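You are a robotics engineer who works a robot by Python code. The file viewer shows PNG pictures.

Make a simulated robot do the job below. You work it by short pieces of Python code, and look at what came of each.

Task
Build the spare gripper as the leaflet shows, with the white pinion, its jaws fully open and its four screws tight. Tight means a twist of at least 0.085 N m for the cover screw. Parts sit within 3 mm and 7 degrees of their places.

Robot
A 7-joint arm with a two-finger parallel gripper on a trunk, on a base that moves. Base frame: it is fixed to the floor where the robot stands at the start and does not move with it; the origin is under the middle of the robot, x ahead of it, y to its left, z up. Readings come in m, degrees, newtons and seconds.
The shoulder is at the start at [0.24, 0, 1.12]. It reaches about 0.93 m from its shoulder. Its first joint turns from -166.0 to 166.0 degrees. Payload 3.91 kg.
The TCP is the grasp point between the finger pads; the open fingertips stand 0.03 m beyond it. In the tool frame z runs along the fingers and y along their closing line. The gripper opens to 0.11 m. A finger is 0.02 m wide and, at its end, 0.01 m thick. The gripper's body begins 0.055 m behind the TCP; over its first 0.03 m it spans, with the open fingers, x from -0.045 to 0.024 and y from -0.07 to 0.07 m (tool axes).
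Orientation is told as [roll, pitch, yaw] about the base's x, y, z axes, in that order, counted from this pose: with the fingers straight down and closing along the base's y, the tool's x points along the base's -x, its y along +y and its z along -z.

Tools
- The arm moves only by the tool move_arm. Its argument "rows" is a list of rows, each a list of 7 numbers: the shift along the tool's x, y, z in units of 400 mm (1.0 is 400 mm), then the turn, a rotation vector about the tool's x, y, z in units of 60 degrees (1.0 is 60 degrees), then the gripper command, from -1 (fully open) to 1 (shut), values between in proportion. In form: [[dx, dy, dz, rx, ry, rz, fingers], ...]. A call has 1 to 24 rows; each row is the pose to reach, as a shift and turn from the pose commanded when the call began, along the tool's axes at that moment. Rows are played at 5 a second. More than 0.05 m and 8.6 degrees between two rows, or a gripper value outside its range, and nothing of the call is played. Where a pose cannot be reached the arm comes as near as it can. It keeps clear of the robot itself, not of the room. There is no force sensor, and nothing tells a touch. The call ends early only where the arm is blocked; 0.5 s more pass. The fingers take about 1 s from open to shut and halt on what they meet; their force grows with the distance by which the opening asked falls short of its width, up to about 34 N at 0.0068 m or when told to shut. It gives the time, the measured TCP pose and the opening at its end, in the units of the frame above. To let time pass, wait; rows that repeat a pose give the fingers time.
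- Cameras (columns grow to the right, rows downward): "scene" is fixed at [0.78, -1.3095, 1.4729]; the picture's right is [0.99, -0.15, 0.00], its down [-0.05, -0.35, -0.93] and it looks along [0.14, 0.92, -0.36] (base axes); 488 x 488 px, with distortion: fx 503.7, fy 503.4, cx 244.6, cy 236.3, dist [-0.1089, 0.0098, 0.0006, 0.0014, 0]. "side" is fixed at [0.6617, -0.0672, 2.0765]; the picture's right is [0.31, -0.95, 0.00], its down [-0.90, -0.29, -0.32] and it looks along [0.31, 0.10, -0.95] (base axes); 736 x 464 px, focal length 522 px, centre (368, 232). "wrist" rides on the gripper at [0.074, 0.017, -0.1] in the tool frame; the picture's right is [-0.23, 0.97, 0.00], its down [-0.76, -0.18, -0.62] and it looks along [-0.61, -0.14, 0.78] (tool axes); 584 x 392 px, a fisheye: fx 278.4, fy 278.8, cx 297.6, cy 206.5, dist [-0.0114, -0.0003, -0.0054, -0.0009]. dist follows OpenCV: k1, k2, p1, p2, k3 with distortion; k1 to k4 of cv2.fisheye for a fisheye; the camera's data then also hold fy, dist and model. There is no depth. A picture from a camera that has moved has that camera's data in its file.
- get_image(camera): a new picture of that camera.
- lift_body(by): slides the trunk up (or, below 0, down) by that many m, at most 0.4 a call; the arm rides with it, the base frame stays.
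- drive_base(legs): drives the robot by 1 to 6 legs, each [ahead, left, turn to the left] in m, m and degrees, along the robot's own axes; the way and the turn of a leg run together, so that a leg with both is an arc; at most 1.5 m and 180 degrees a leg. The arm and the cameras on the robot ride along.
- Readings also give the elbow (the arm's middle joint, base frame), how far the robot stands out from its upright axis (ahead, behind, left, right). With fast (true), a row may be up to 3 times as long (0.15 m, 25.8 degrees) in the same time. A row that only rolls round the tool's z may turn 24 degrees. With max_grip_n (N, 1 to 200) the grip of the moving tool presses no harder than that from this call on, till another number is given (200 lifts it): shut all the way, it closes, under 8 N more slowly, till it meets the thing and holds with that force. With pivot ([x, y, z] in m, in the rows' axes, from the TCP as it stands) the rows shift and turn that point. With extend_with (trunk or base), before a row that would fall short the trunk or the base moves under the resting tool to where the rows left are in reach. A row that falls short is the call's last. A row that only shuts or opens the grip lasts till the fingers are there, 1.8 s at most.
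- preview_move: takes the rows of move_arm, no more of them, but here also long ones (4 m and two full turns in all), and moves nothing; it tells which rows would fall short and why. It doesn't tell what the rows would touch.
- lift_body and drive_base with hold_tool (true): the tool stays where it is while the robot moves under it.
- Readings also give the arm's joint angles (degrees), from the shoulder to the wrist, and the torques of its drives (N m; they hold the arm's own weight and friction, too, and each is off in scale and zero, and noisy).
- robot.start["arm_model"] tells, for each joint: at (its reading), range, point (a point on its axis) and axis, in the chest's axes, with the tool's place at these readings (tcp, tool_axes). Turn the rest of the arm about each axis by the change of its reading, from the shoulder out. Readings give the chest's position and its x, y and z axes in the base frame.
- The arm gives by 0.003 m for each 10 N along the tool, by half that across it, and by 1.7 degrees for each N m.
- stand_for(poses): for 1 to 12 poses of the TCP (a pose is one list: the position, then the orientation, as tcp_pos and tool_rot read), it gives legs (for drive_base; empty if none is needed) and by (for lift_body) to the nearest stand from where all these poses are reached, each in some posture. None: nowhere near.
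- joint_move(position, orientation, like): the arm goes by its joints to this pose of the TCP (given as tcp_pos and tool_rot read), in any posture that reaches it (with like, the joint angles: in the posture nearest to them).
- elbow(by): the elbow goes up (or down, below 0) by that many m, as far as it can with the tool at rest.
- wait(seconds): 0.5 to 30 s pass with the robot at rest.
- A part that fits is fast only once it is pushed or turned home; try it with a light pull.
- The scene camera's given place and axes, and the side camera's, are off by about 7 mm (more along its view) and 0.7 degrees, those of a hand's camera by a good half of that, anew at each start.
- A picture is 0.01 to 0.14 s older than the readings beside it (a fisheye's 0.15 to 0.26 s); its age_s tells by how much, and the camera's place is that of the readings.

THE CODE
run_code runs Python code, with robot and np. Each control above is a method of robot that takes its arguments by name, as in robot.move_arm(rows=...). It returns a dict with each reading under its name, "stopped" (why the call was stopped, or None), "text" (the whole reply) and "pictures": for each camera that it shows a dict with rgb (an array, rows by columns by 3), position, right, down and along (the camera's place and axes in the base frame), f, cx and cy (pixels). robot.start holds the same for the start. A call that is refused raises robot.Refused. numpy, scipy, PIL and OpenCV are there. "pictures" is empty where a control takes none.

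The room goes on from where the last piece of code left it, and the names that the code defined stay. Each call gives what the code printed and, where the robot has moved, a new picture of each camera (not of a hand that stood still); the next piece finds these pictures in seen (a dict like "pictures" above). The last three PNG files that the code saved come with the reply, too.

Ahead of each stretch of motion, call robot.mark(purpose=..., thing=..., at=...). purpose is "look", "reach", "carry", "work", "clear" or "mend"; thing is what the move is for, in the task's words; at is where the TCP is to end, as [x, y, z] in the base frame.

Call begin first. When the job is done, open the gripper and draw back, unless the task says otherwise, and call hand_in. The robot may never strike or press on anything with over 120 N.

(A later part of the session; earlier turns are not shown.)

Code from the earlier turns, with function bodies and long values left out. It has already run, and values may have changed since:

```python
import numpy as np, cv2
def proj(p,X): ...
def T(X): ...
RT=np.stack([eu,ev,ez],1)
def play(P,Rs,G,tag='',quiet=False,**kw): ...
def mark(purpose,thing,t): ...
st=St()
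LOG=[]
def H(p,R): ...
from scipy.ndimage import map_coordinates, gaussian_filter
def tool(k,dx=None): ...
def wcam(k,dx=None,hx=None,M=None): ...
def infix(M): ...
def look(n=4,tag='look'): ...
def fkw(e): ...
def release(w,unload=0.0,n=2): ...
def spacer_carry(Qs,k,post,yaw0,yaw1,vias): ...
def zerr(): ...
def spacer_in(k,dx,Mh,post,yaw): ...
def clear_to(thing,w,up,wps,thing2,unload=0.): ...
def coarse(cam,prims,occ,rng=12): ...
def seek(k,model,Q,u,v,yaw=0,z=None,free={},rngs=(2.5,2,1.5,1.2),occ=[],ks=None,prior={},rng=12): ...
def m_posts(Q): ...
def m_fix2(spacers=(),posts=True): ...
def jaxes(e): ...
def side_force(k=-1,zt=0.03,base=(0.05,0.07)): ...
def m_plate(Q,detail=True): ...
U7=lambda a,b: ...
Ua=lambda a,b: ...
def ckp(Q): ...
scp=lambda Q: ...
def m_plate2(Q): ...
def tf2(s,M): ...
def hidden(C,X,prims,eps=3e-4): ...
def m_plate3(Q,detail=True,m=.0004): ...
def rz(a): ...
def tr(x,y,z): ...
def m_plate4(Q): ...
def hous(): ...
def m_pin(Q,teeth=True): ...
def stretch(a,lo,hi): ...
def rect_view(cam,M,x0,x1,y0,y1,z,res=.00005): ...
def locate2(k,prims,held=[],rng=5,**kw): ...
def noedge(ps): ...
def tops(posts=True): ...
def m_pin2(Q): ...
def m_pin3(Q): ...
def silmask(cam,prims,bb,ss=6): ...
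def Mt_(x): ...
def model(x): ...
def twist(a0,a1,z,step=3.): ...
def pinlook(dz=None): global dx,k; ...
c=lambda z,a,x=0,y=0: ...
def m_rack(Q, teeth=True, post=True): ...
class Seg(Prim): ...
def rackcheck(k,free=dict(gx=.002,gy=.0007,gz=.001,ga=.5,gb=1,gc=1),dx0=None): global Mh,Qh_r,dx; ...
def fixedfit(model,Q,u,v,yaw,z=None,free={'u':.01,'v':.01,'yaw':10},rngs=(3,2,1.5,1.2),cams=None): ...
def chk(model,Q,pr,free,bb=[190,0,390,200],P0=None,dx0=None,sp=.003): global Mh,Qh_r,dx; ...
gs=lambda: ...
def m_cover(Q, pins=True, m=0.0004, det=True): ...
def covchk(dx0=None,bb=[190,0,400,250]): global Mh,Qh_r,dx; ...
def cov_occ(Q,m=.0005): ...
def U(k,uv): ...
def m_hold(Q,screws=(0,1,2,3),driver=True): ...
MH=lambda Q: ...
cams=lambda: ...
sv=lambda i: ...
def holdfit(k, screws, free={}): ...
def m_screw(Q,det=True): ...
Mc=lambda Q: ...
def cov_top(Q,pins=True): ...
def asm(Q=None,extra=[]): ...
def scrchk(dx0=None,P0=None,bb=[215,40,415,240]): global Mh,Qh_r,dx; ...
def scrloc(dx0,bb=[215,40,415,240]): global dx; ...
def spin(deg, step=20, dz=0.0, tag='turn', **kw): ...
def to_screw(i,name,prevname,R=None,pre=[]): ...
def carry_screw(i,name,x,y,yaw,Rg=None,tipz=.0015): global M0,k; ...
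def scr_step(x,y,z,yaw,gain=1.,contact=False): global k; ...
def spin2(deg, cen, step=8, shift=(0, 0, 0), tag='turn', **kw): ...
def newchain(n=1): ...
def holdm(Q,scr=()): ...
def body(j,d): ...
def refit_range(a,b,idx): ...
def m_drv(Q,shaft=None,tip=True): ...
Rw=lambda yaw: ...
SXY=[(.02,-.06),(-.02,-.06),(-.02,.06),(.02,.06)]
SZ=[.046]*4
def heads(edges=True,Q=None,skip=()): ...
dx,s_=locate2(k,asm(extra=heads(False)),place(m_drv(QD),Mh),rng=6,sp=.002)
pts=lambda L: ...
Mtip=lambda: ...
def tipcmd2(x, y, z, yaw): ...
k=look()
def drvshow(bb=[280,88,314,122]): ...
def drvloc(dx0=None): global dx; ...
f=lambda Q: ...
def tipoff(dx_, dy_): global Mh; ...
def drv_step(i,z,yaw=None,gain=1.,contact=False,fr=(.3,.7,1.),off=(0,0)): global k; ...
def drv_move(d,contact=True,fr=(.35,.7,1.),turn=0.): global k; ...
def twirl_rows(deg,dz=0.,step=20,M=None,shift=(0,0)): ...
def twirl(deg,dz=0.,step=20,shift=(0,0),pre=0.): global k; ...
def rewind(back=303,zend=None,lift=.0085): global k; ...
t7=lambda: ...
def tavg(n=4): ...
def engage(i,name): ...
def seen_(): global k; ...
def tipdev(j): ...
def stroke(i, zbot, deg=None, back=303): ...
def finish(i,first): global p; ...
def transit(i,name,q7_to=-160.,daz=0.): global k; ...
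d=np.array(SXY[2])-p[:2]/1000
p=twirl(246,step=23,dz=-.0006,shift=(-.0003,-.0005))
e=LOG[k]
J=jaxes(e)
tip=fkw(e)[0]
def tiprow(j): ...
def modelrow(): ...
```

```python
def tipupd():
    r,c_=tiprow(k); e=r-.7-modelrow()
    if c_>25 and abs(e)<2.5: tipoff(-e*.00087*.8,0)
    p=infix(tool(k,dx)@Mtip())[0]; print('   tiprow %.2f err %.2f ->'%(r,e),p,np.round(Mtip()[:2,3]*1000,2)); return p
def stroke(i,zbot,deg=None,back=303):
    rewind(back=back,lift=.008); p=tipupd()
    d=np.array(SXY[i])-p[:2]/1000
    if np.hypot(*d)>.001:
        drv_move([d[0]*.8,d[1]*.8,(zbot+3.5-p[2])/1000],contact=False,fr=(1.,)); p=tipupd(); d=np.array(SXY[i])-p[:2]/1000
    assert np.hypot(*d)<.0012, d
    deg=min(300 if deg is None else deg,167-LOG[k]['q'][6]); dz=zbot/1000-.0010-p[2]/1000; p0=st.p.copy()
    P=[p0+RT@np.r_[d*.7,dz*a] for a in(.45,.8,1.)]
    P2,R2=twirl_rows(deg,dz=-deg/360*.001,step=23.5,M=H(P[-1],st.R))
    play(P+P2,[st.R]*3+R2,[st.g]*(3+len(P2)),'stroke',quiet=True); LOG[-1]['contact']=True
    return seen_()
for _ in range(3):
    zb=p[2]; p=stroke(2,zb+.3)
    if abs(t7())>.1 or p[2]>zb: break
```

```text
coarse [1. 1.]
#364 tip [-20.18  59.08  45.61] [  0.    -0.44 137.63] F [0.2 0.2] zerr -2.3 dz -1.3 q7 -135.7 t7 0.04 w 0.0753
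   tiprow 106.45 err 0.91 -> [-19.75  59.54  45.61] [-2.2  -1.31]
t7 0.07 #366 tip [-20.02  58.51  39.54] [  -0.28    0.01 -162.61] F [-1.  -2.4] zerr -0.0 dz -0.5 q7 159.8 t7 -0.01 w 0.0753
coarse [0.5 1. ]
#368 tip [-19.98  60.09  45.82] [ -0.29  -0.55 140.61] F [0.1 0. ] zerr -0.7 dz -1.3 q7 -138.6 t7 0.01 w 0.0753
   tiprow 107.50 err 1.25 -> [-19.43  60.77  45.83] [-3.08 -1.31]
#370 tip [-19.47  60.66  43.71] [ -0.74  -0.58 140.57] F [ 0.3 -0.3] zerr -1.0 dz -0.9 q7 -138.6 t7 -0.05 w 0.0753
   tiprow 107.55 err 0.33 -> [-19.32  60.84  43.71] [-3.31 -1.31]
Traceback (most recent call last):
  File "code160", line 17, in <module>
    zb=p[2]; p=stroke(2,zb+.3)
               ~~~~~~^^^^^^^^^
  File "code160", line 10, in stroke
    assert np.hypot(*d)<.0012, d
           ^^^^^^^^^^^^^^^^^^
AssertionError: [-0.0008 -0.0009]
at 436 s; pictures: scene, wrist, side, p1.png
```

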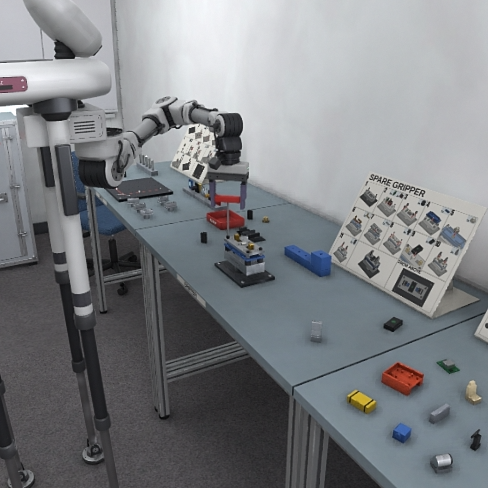

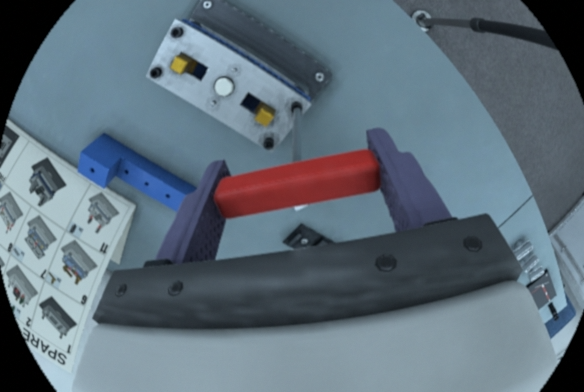

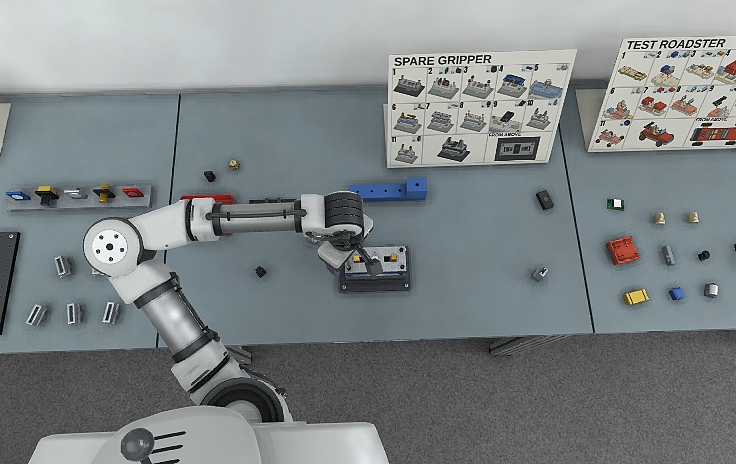

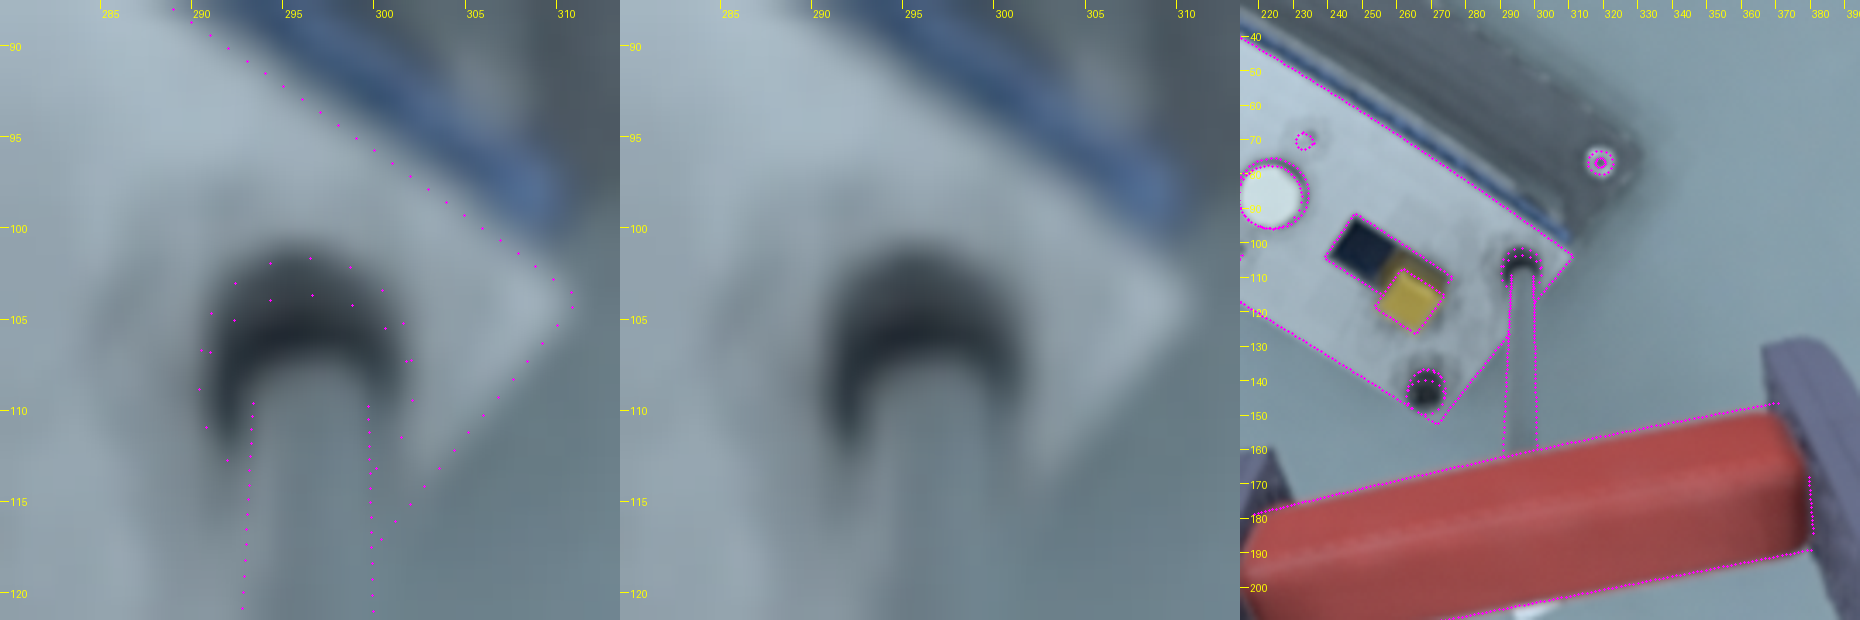

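```python
e,z=drv_step(2,.0436,gain=.8,fr=(.5,1.)); p=tipupd()
```

```text
#372 tip [-20.36  59.73  43.49] [  0.04   0.13 140.58] F [0.1 0.1] zerr -0.3 dz -1.0 q7 -138.4 t7 0.0 w 0.0753
   tiprow 107.70 err 0.23 -> [-20.26  59.85  43.49] [-3.46 -1.31]
at 437 s; pictures: scene, wrist, side, p1.png
```

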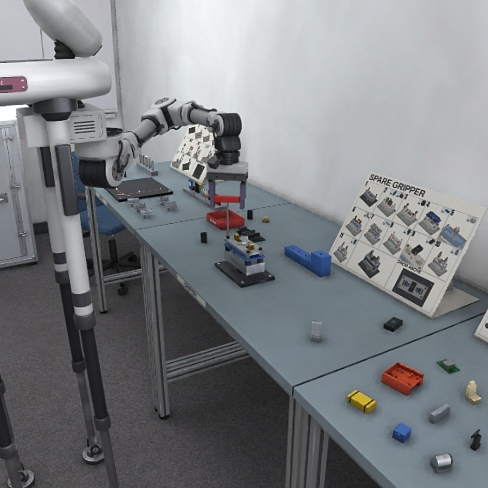

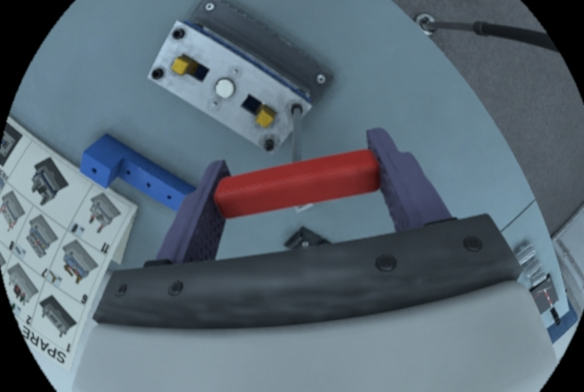

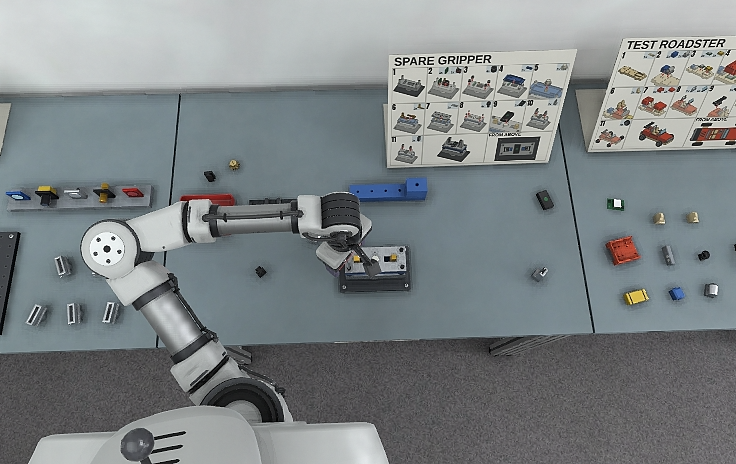

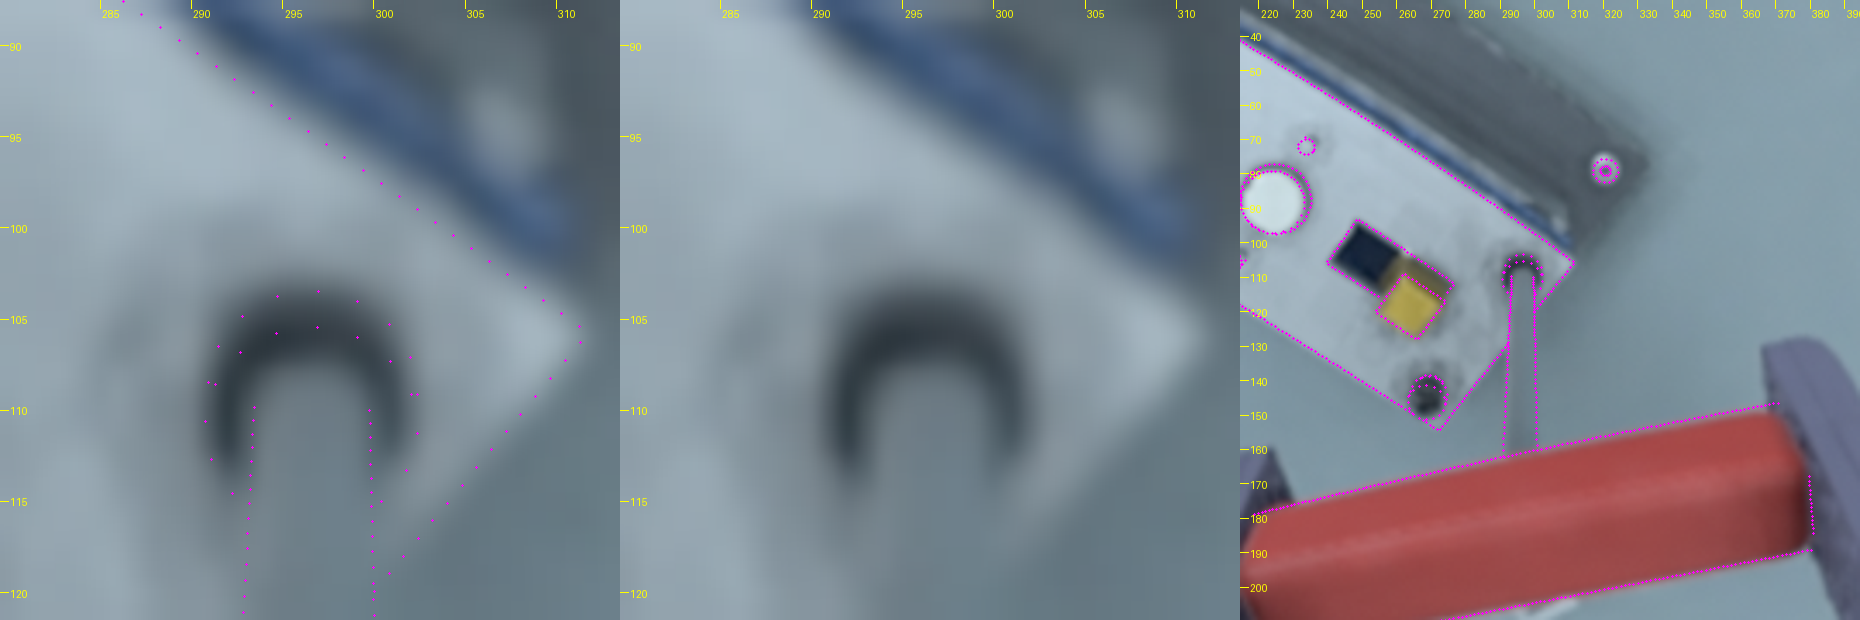

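```python
def playf(P,Rs,tag):
    try: return play(P,Rs,[st.g]*len(P),tag,quiet=True)
    except robot.Refused as ex: return play(P,Rs,[st.g]*len(P),tag,quiet=True,fast=True)
def enter_turn(i,p,zbot,deg,restore=.0007,bias=(0,-.0003)):
    d=np.array(SXY[i])-p[:2]/1000
    assert np.hypot(*d)<.0012, d
    deg=min(deg,167-LOG[k]['q'][6]); dz=zbot/1000-p[2]/1000; p0=st.p.copy()
    P=[p0+RT@np.r_[d*.7,dz*a] for a in(.45,.8,1.)]
    P2,R2=twirl_rows(deg,dz=-deg/360*.001,step=23.5,M=H(P[-1],st.R),shift=bias); n=len(P2)
    P2=[q-R_[:,0]*restore*min(1,(j+1)/2,(n-1-j)/2) for j,(q,R_) in enumerate(zip(P2,R2))]
    playf(P+P2,[st.R]*3+R2,'stroke'); LOG[-1]['contact']=True
    return seen_()
def rewind(back=303,lift=.007):
    global k
    M1=H(st.p+[0,0,lift],st.R); P,Rs=twirl_rows(-back,dz=-.001,step=23.5,M=M1)
    playf([st.p+[0,0,lift*.6],M1[:3,3]]+P,[st.R]*2+Rs,'rewind')
    k=look(); return drvloc()
def stroke(i,zbot,deg=300,back=303):
    rewind(back=back); p=tipupd()
    if np.hypot(*(np.array(SXY[i])-p[:2]/1000))>.001:
        drv_step(i,(zbot+3.7)/1000,gain=.85,fr=(.5,1.)); p=tipupd()
    return enter_turn(i,p,zbot,deg)
p=enter_turn(2,p,39.6,300)
if abs(t7())<.1 and p[2]<39.6:
    p=stroke(2,38.8)
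```

```text
t7 -0.04 #374 tip [-20.27  59.28  38.93] [   0.17    0.1  -159.48] F [-1.1 -0.8] zerr -0.5 dz -0.9 q7 156.8 t7 -0.02 w 0.0753
coarse [1. 1.]
#376 tip [-19.91  59.55  44.55] [ -0.06   0.16 143.59] F [ 0.1 -0.1] zerr -0.4 dz -1.2 q7 -141.4 t7 0.01 w 0.0753
   tiprow 107.90 err 0.25 -> [-19.81  59.69  44.55] [-3.64 -1.31]
t7 -0.02 #378 tip [-20.06  59.15  37.93] [  -0.18    0.38 -156.28] F [-0.9  0.1] zerr -1.3 dz -1.3 q7 153.4 t7 0.04 w 0.0753
at 449 s; pictures: scene, wrist, side, p1.png
```

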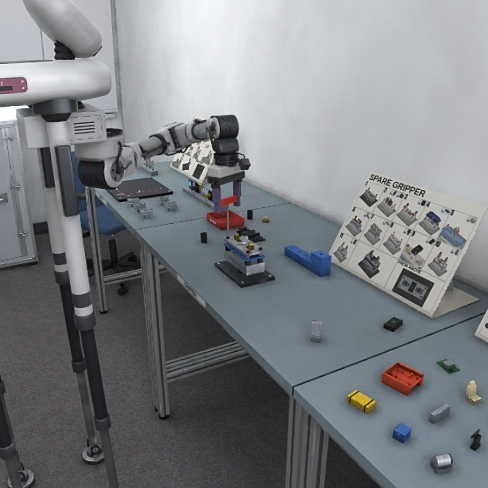

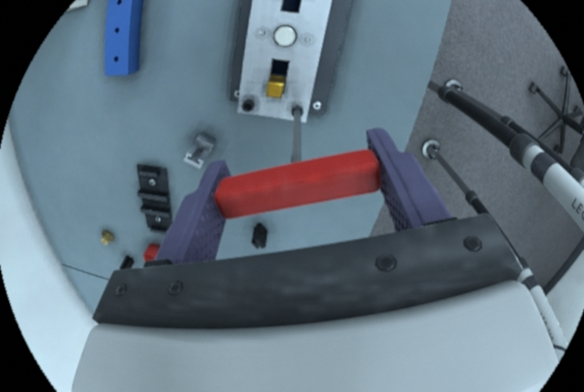

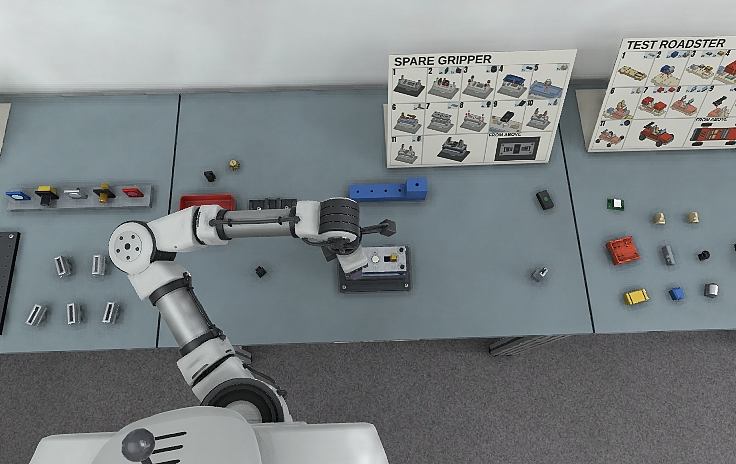

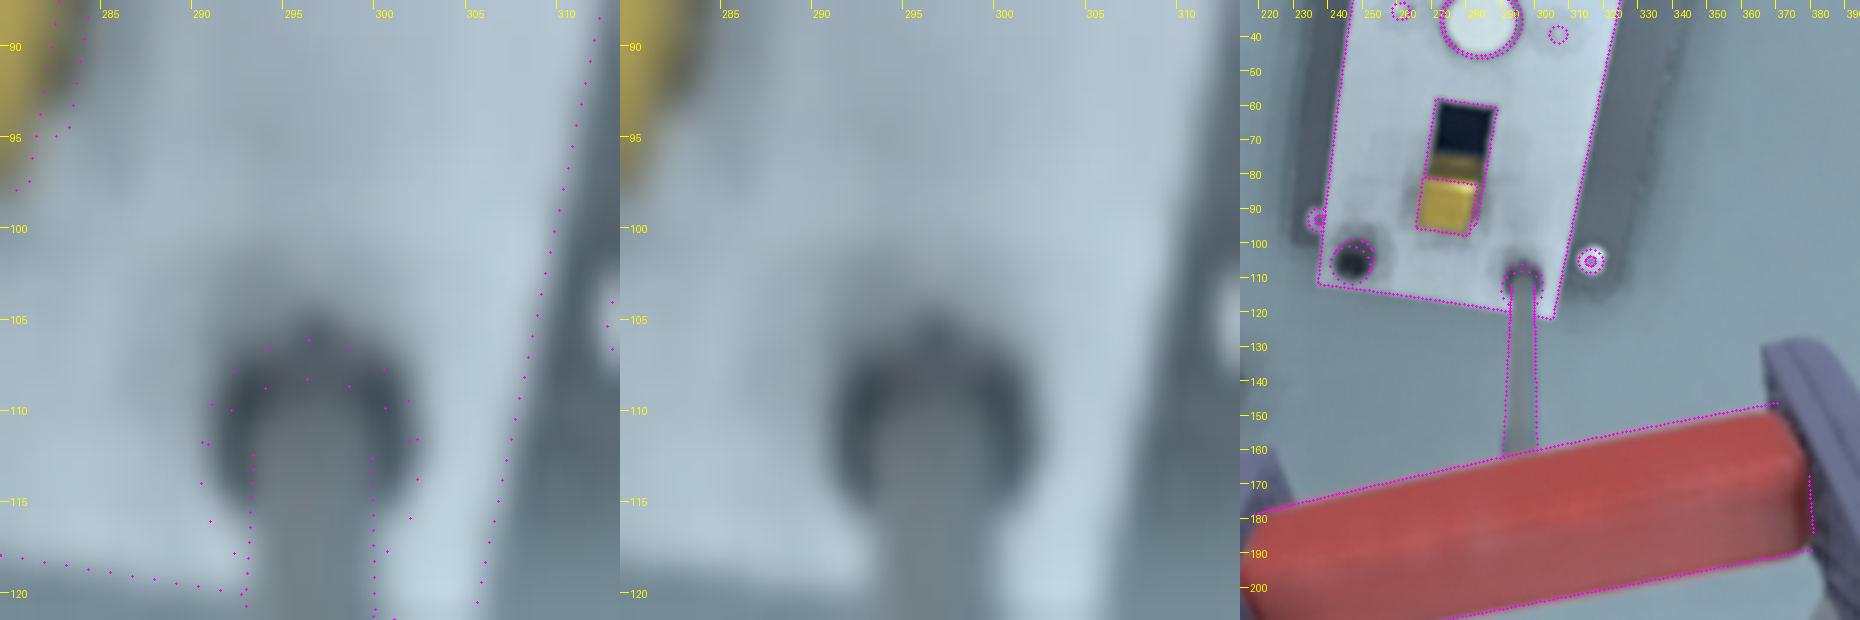

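```python
def twirl(deg,dz=0.,step=20,shift=(0,0),pre=0.):
    P,Rs=twirl_rows(deg,dz,step,shift=shift); m=max(1,int(np.ceil(abs(pre)/.0012))); P=[q+[0,0,pre*min(1,(i+1)/m)] for i,q in enumerate(P)]
    playf(P,Rs,'turn'); LOG[-1]['contact']=True; return seen_()
def finish(i,first,zb):
    global p
    p=stroke(i,zb,deg=first); tot=first; hist=[(tot,t7())]
    while LOG[k]['q'][6]<158 and not (t7()>.165 and len(hist)>1 and hist[-2][1]>.1):
        a=min(40 if t7()<.07 else 22,169-LOG[k]['q'][6]); p=twirl(a,step=14); tot+=a; hist.append((tot,t7()))
    print(np.round(hist,3))
finish(2,200,37.7)
```

```text
coarse [0.  1.5]
#380 tip [-20.81  59.52  43.4 ] [ -0.18  -0.04 146.74] F [-0.2 -0.1] zerr -0.9 dz -1.8 q7 -144.1 t7 0.02 w 0.0753
   tiprow 108.50 err 0.66 -> [-20.56  59.9   43.4 ] [-4.1  -1.31]
t7 0.01 #382 tip [-20.19  59.97  37.79] [  0.54  -0.21 -53.4 ] F [-1.8 -1.8] zerr 0.1 dz -1.2 q7 48.9 t7 0.0 w 0.0753
t7 0.06 #384 tip [-19.37  59.66  38.1 ] [  0.54   0.3  -93.12] F [-0.7 -1.7] zerr -0.2 dz -0.9 q7 88.9 t7 -0.07 w 0.0753
t7 0.17 #386 tip [-19.58  59.02  37.77] [   0.33    0.28 -133.15] F [-1.3 -2.5] zerr -0.3 dz -1.2 q7 129.9 t7 0.1 w 0.0753
t7 0.14 #388 tip [-19.9   58.7   37.91] [   0.2     0.3  -154.94] F [-1.9 -2.4] zerr -0.2 dz -1.0 q7 151.7 t7 0.17 w 0.0753
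t7 0.21 #390 tip [-20.13  58.76  37.71] [  -0.08    0.44 -172.17] F [-0.8 -2.2] zerr -0.1 dz -1.2 q7 168.7 t7 0.11 w 0.0753
[[200.      0.005]
 [240.     -0.005]
 [280.      0.135]
 [302.      0.155]
 [319.3     0.16 ]]
at 462 s; pictures: scene, wrist, side, p1.png
```

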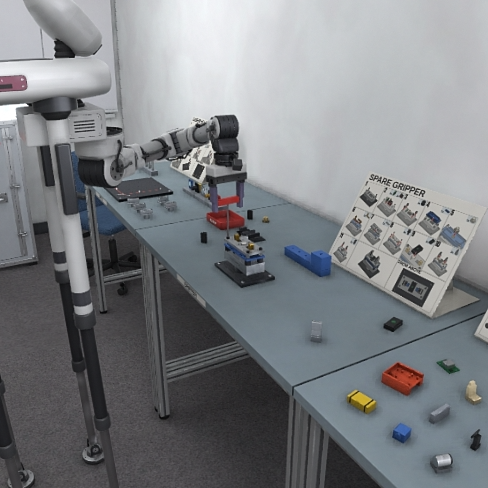

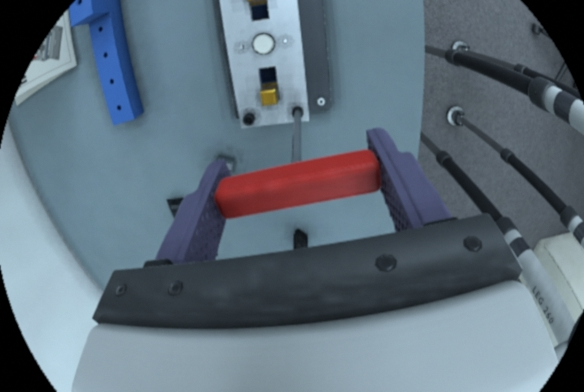

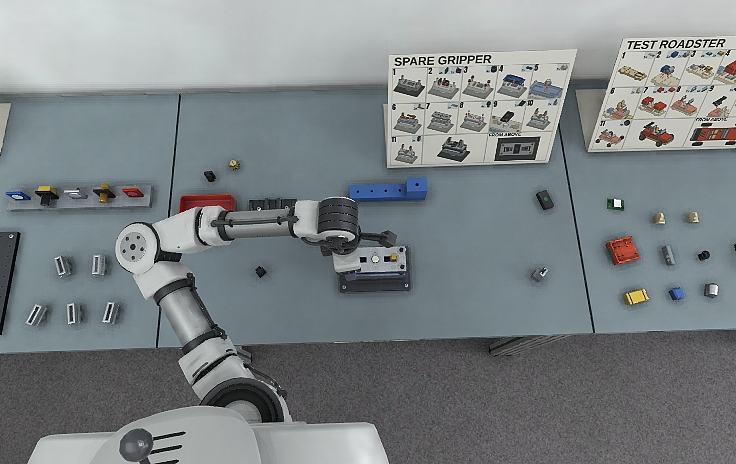

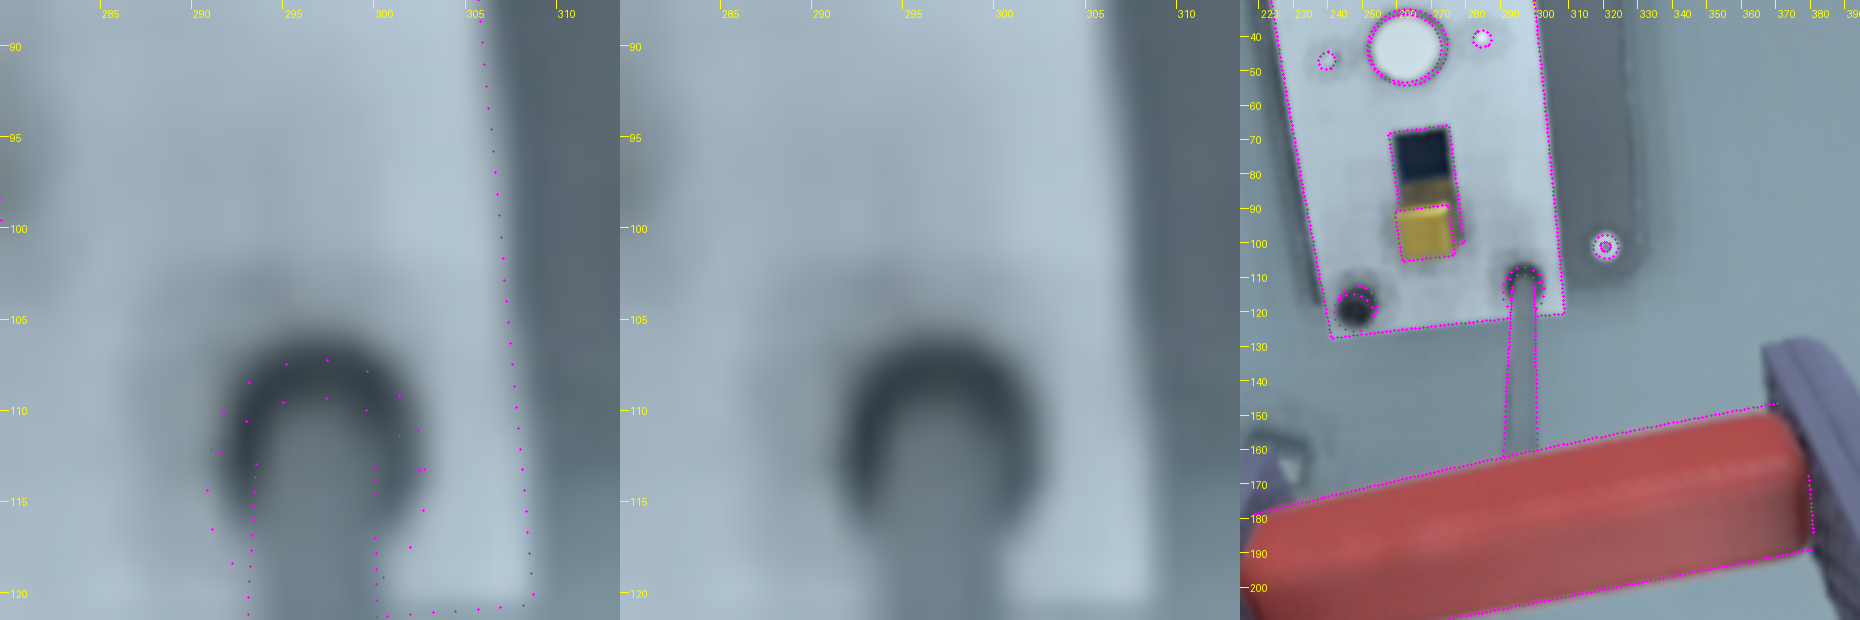

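```python
SZ[2]=.0422; DZ0=-.0013
def tiprow(j):
    c_=proj(wcam(k,M=np.eye(4)),(Mtip()@np.array([0,.0026,0,1]))[:3])
    im=np.asarray(LOG[j]['pics']['wrist']['rgb'],np.float32).mean(2); rows=np.arange(c_[1]-2.5,c_[1]+6.5,.05)
    pr_=np.mean([map_coordinates(im,[rows,np.full_like(rows,c_[0]+o)],order=3) for o in(-.6,0,.6)],0); i0=pr_[:100].argmin()
    lo=pr_[i0]; hi=pr_[min(len(rows)-1,i0+70):].max(); i=i0+np.argmax(pr_[i0:]>(lo+hi)/2); return rows[i],hi-lo
transit(3,'back left screw',-160); p=tipupd()
```

```text
3 rows; would fall short: row 3 (row 3: joint 6, 7 at its end (1 is at the shoulder); short by 0.004 m and 1.0 degrees; another posture of the arm reaches the last pose; with extend_with the robot looks for a place from which the rows are in reach)
coarse [1.5 1. ]
#392 tip [20.64 60.81 46.98] [ -0.26   0.08 156.08] F [0.2 0.2] zerr -1.5 dz -1.8 q7 -147.3 t7 0.03 w 0.0753
#392 t 466.7 T [0.0162 0.0553 1.0693] rpy [ 0.7  2.2 65.8] w 0.0753 | meas-cmd mm [-0.1 -0.1 -1.4] deg [-0.07 -0.05 -0.11] stopped None
   q [-41.4, 108.7, 80.4, 122.3, -112.6, -86.4, -147.3] tq [0.4, 18.15, -7.07, -1.17, -0.02, 0.13, 0.03] elbow [-0.0644  0.4163  1.2758] chest z 1.154
   tiprow 109.45 err 1.10 -> [20.96 61.5  46.99] [-4.86 -1.31]
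at 467 s; pictures: scene, wrist, side, p1.png
```

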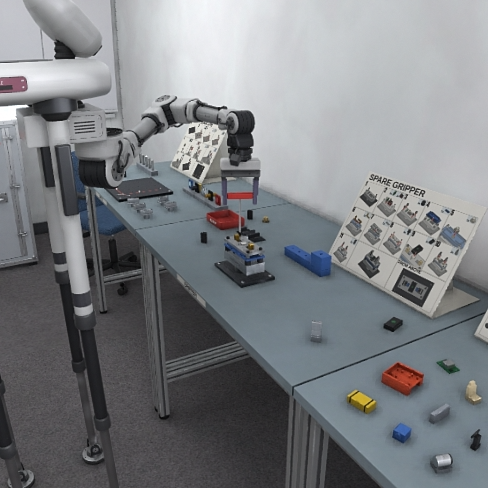

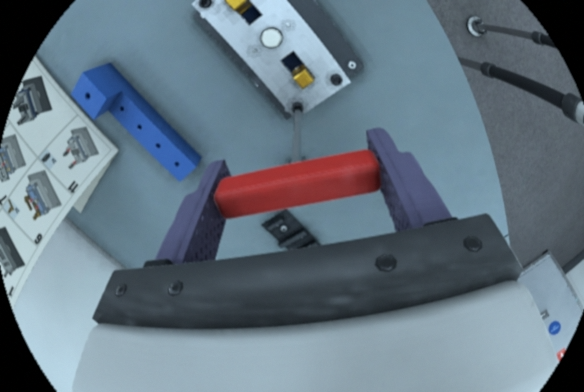

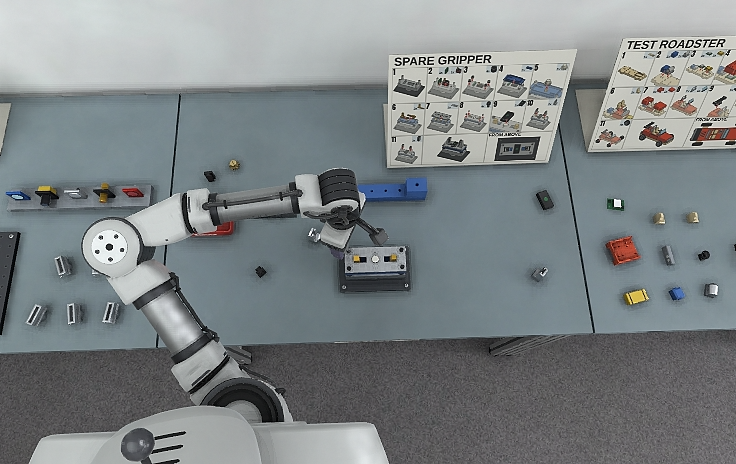

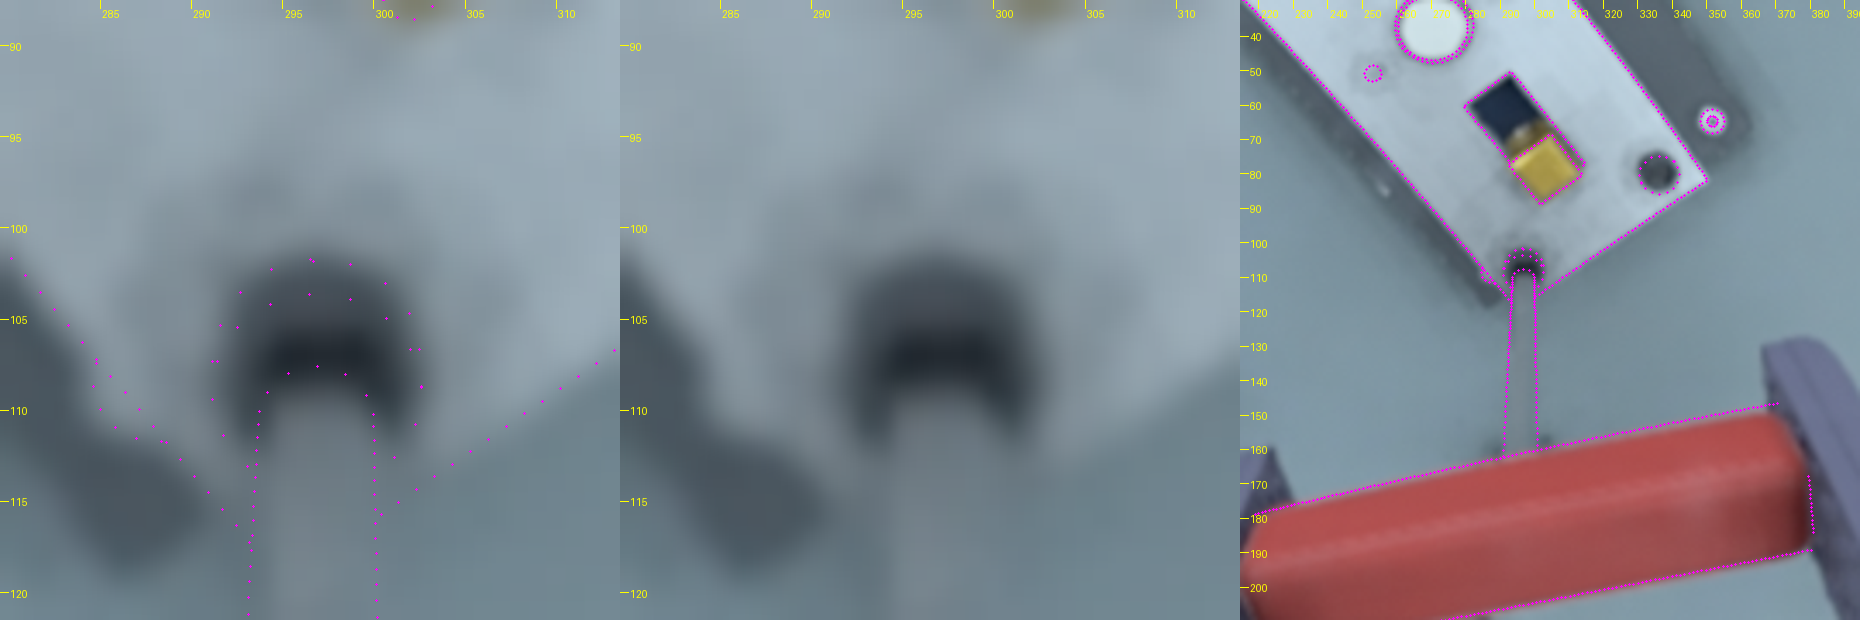

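```python
SXY[3]=(.0198,.0599)
e,z=drv_step(3,.0452,gain=.85,fr=(.5,1.)); p=tipupd()
def engage(i,name):
    cur=infix(tool(k,dx)@Mtip())[0]/1000; d=np.array(SXY[i])-cur[:2]; print('lateral',d*1000)
    dz=.0428-cur[2]; p0=st.p.copy(); mark('work',name,T(p0)+[0,0,dz-.002])
    P=[p0+RT@np.r_[d*.7,dz*a] for a in(.4,.75,1.)]
    P2,R2=twirl_rows(80,dz=-.0025,step=13.5,M=H(P[-1],st.R))
    playf(P+P2,[st.R]*3+R2,'engage'); LOG[-1]['contact']=True
    return seen_()
if np.hypot(*(np.array(SXY[3])-p[:2]/1000))<.0008: p=engage(3,'back left screw')
```

```text
#394 tip [20.37 59.93 45.14] [  0.01  -0.01 155.99] F [0.2 0.4] zerr -2.1 dz -1.9 q7 -147.2 t7 -0.09 w 0.0753
   tiprow 109.65 err 0.45 -> [20.5  60.21 45.14] [-5.17 -1.31]
lateral [-0.7  -0.31]
t7 0.07 #396 tip [19.72 59.52 44.13] [-0.19 -0.08 75.92] F [ 0.9 -1.2] zerr 2.3 dz 2.0 q7 -71.3 t7 -0.07 w 0.0753
at 470 s; pictures: scene, wrist, side, p1.png
```

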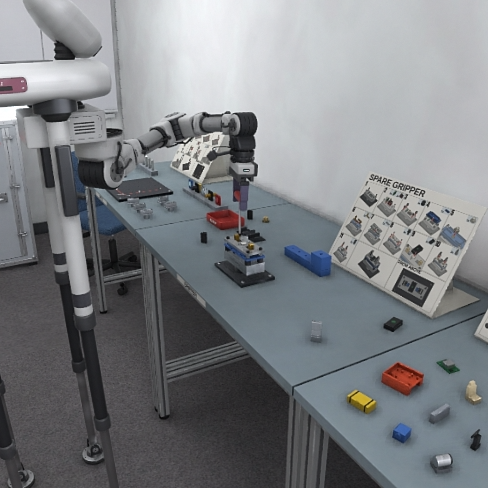

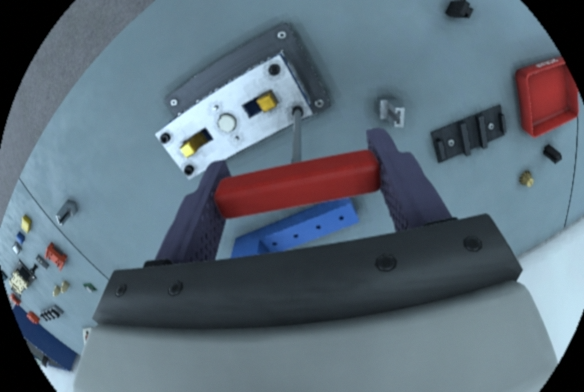

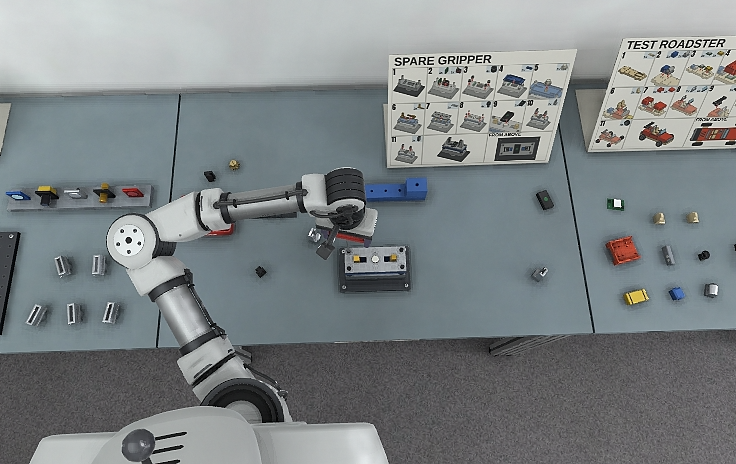

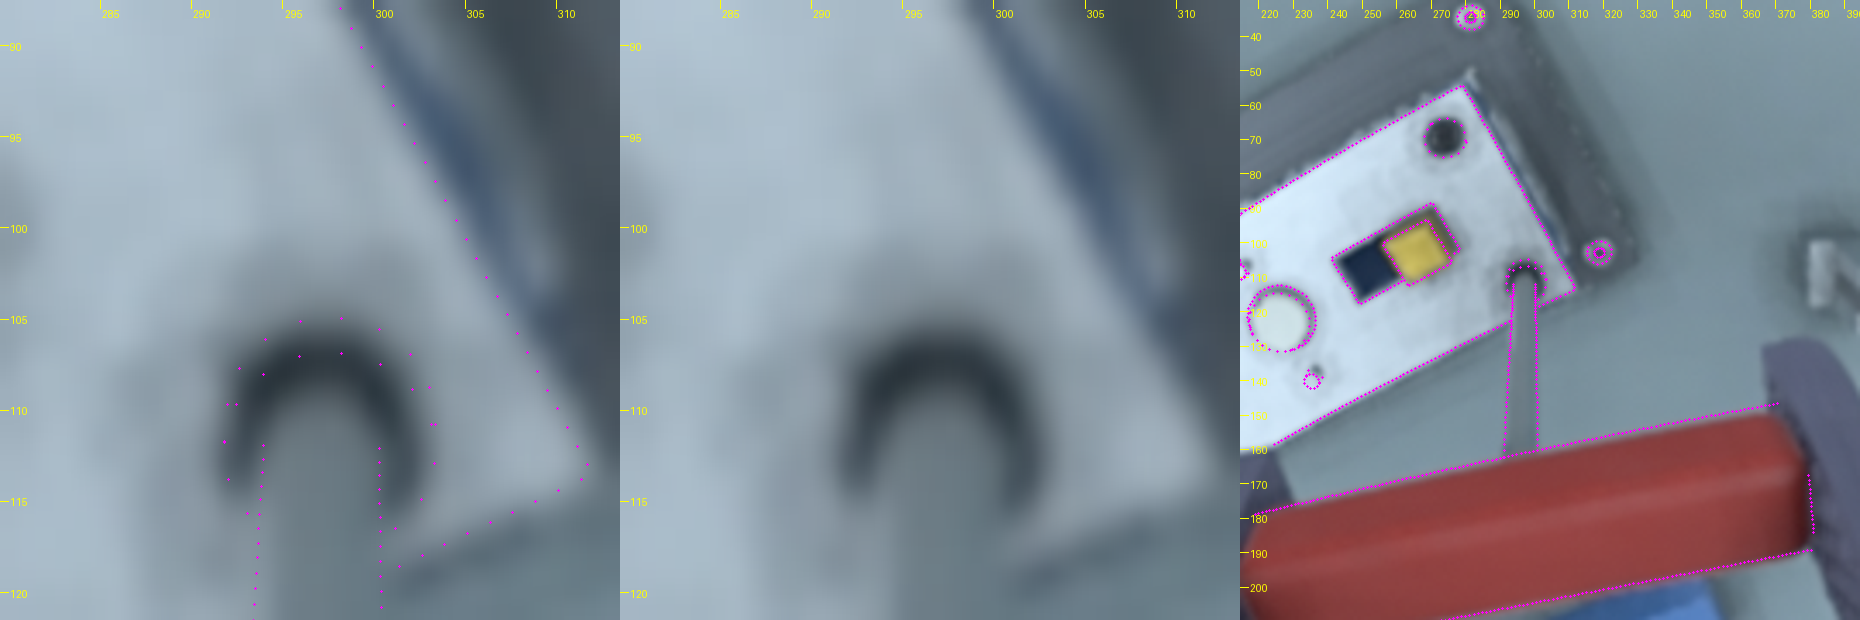

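```python
p=twirl(236,step=22,pre=.0018,dz=-.0006)
zb=p[2]; inhex=zb<41.8
rewind(back=303 if inhex else 330,lift=.007 if inhex else .005); p=tipupd()
if np.hypot(*(np.array(SXY[3])-p[:2]/1000))>.001:
    drv_step(3,.045,gain=.85,fr=(.5,1.)); p=tipupd()
d=np.array(SXY[3])-p[:2]/1000
assert np.hypot(*d)<.0012
p=drv_move([d[0]*.7,d[1]*.7,(40.8-p[2])/1000],fr=(.4,.7,1.))
```

```text
t7 -0.05 #398 tip [19.88 59.09 41.99] [  -0.21   -0.28 -159.54] F [-0.1  0. ] zerr -0.7 dz -1.4 q7 162.9 t7 0.02 w 0.0753
coarse [1. 2.]
#400 tip [19.56 59.21 45.89] [ -0.02  -0.09 170.08] F [0.  0.1] zerr -0.8 dz -1.5 q7 -160.3 t7 0.01 w 0.0753
   tiprow 110.75 err 1.20 -> [19.7  60.03 45.89] [-6.01 -1.31]
#402 tip [19.69 59.78 43.32] [ -0.54  -0.01 170.05] F [0.1 0.2] zerr 1.6 dz 1.0 q7 -160.4 t7 -0.05 w 0.0753
at 479 s; pictures: scene, wrist, side, p1.png
```

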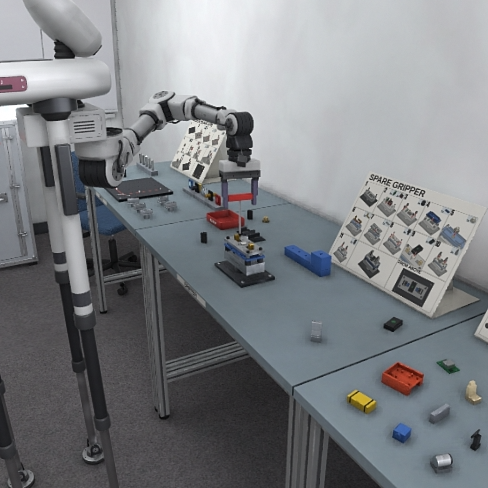

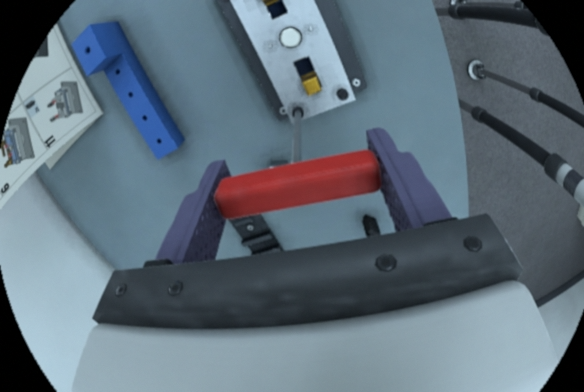

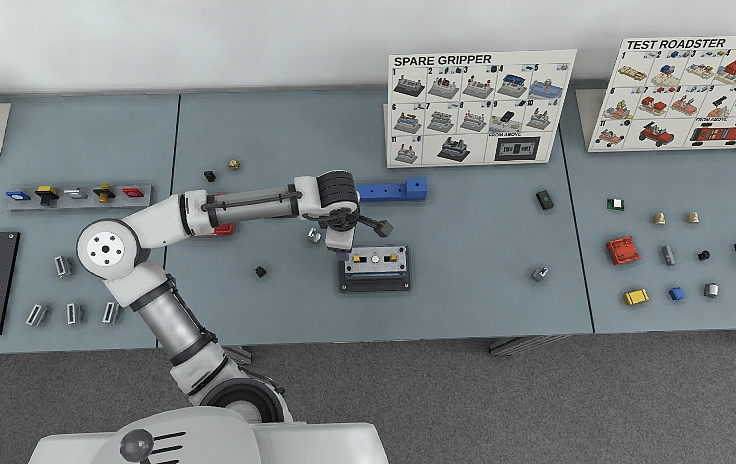

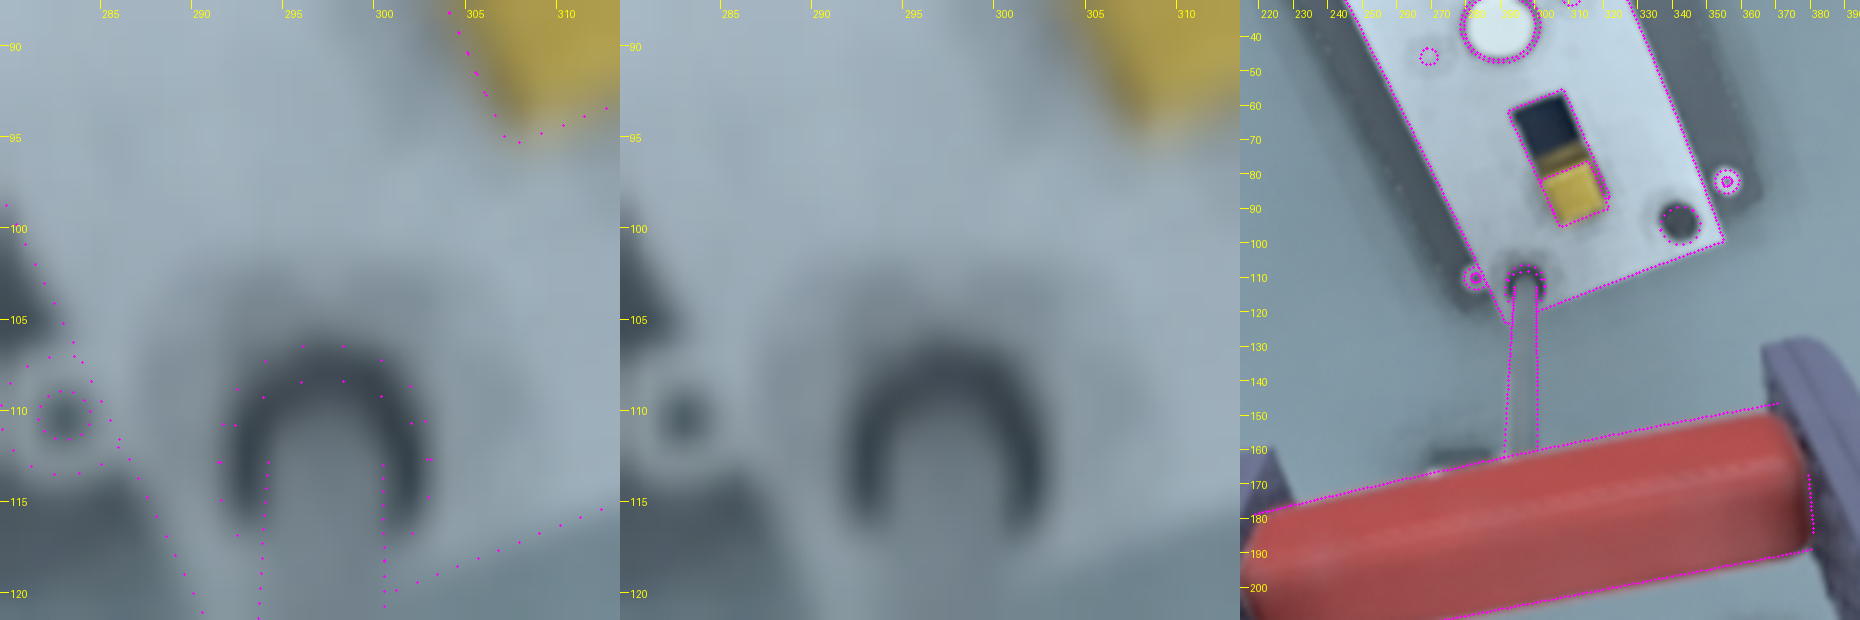

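```python
M1=H(st.p+[0,0,.0038],st.R); P,Rs=twirl_rows(27,step=14,M=M1)
playf([M1[:3,3]]+P+[P[-1]+[0,0,-.002],P[-1]+[0,0,-.0038]],[st.R]+Rs+[Rs[-1]]*2,'engage'); LOG[-1]['contact']=True
p=seen_()
```

```text
t7 -0.05 #404 tip [19.84 59.84 41.76] [ -0.13  -0.15 143.25] F [ 0.7 -2.2] zerr 0.2 dz -0.5 q7 -135.0 t7 -0.15 w 0.0753
at 481 s; pictures: scene, wrist, side, p1.png
```

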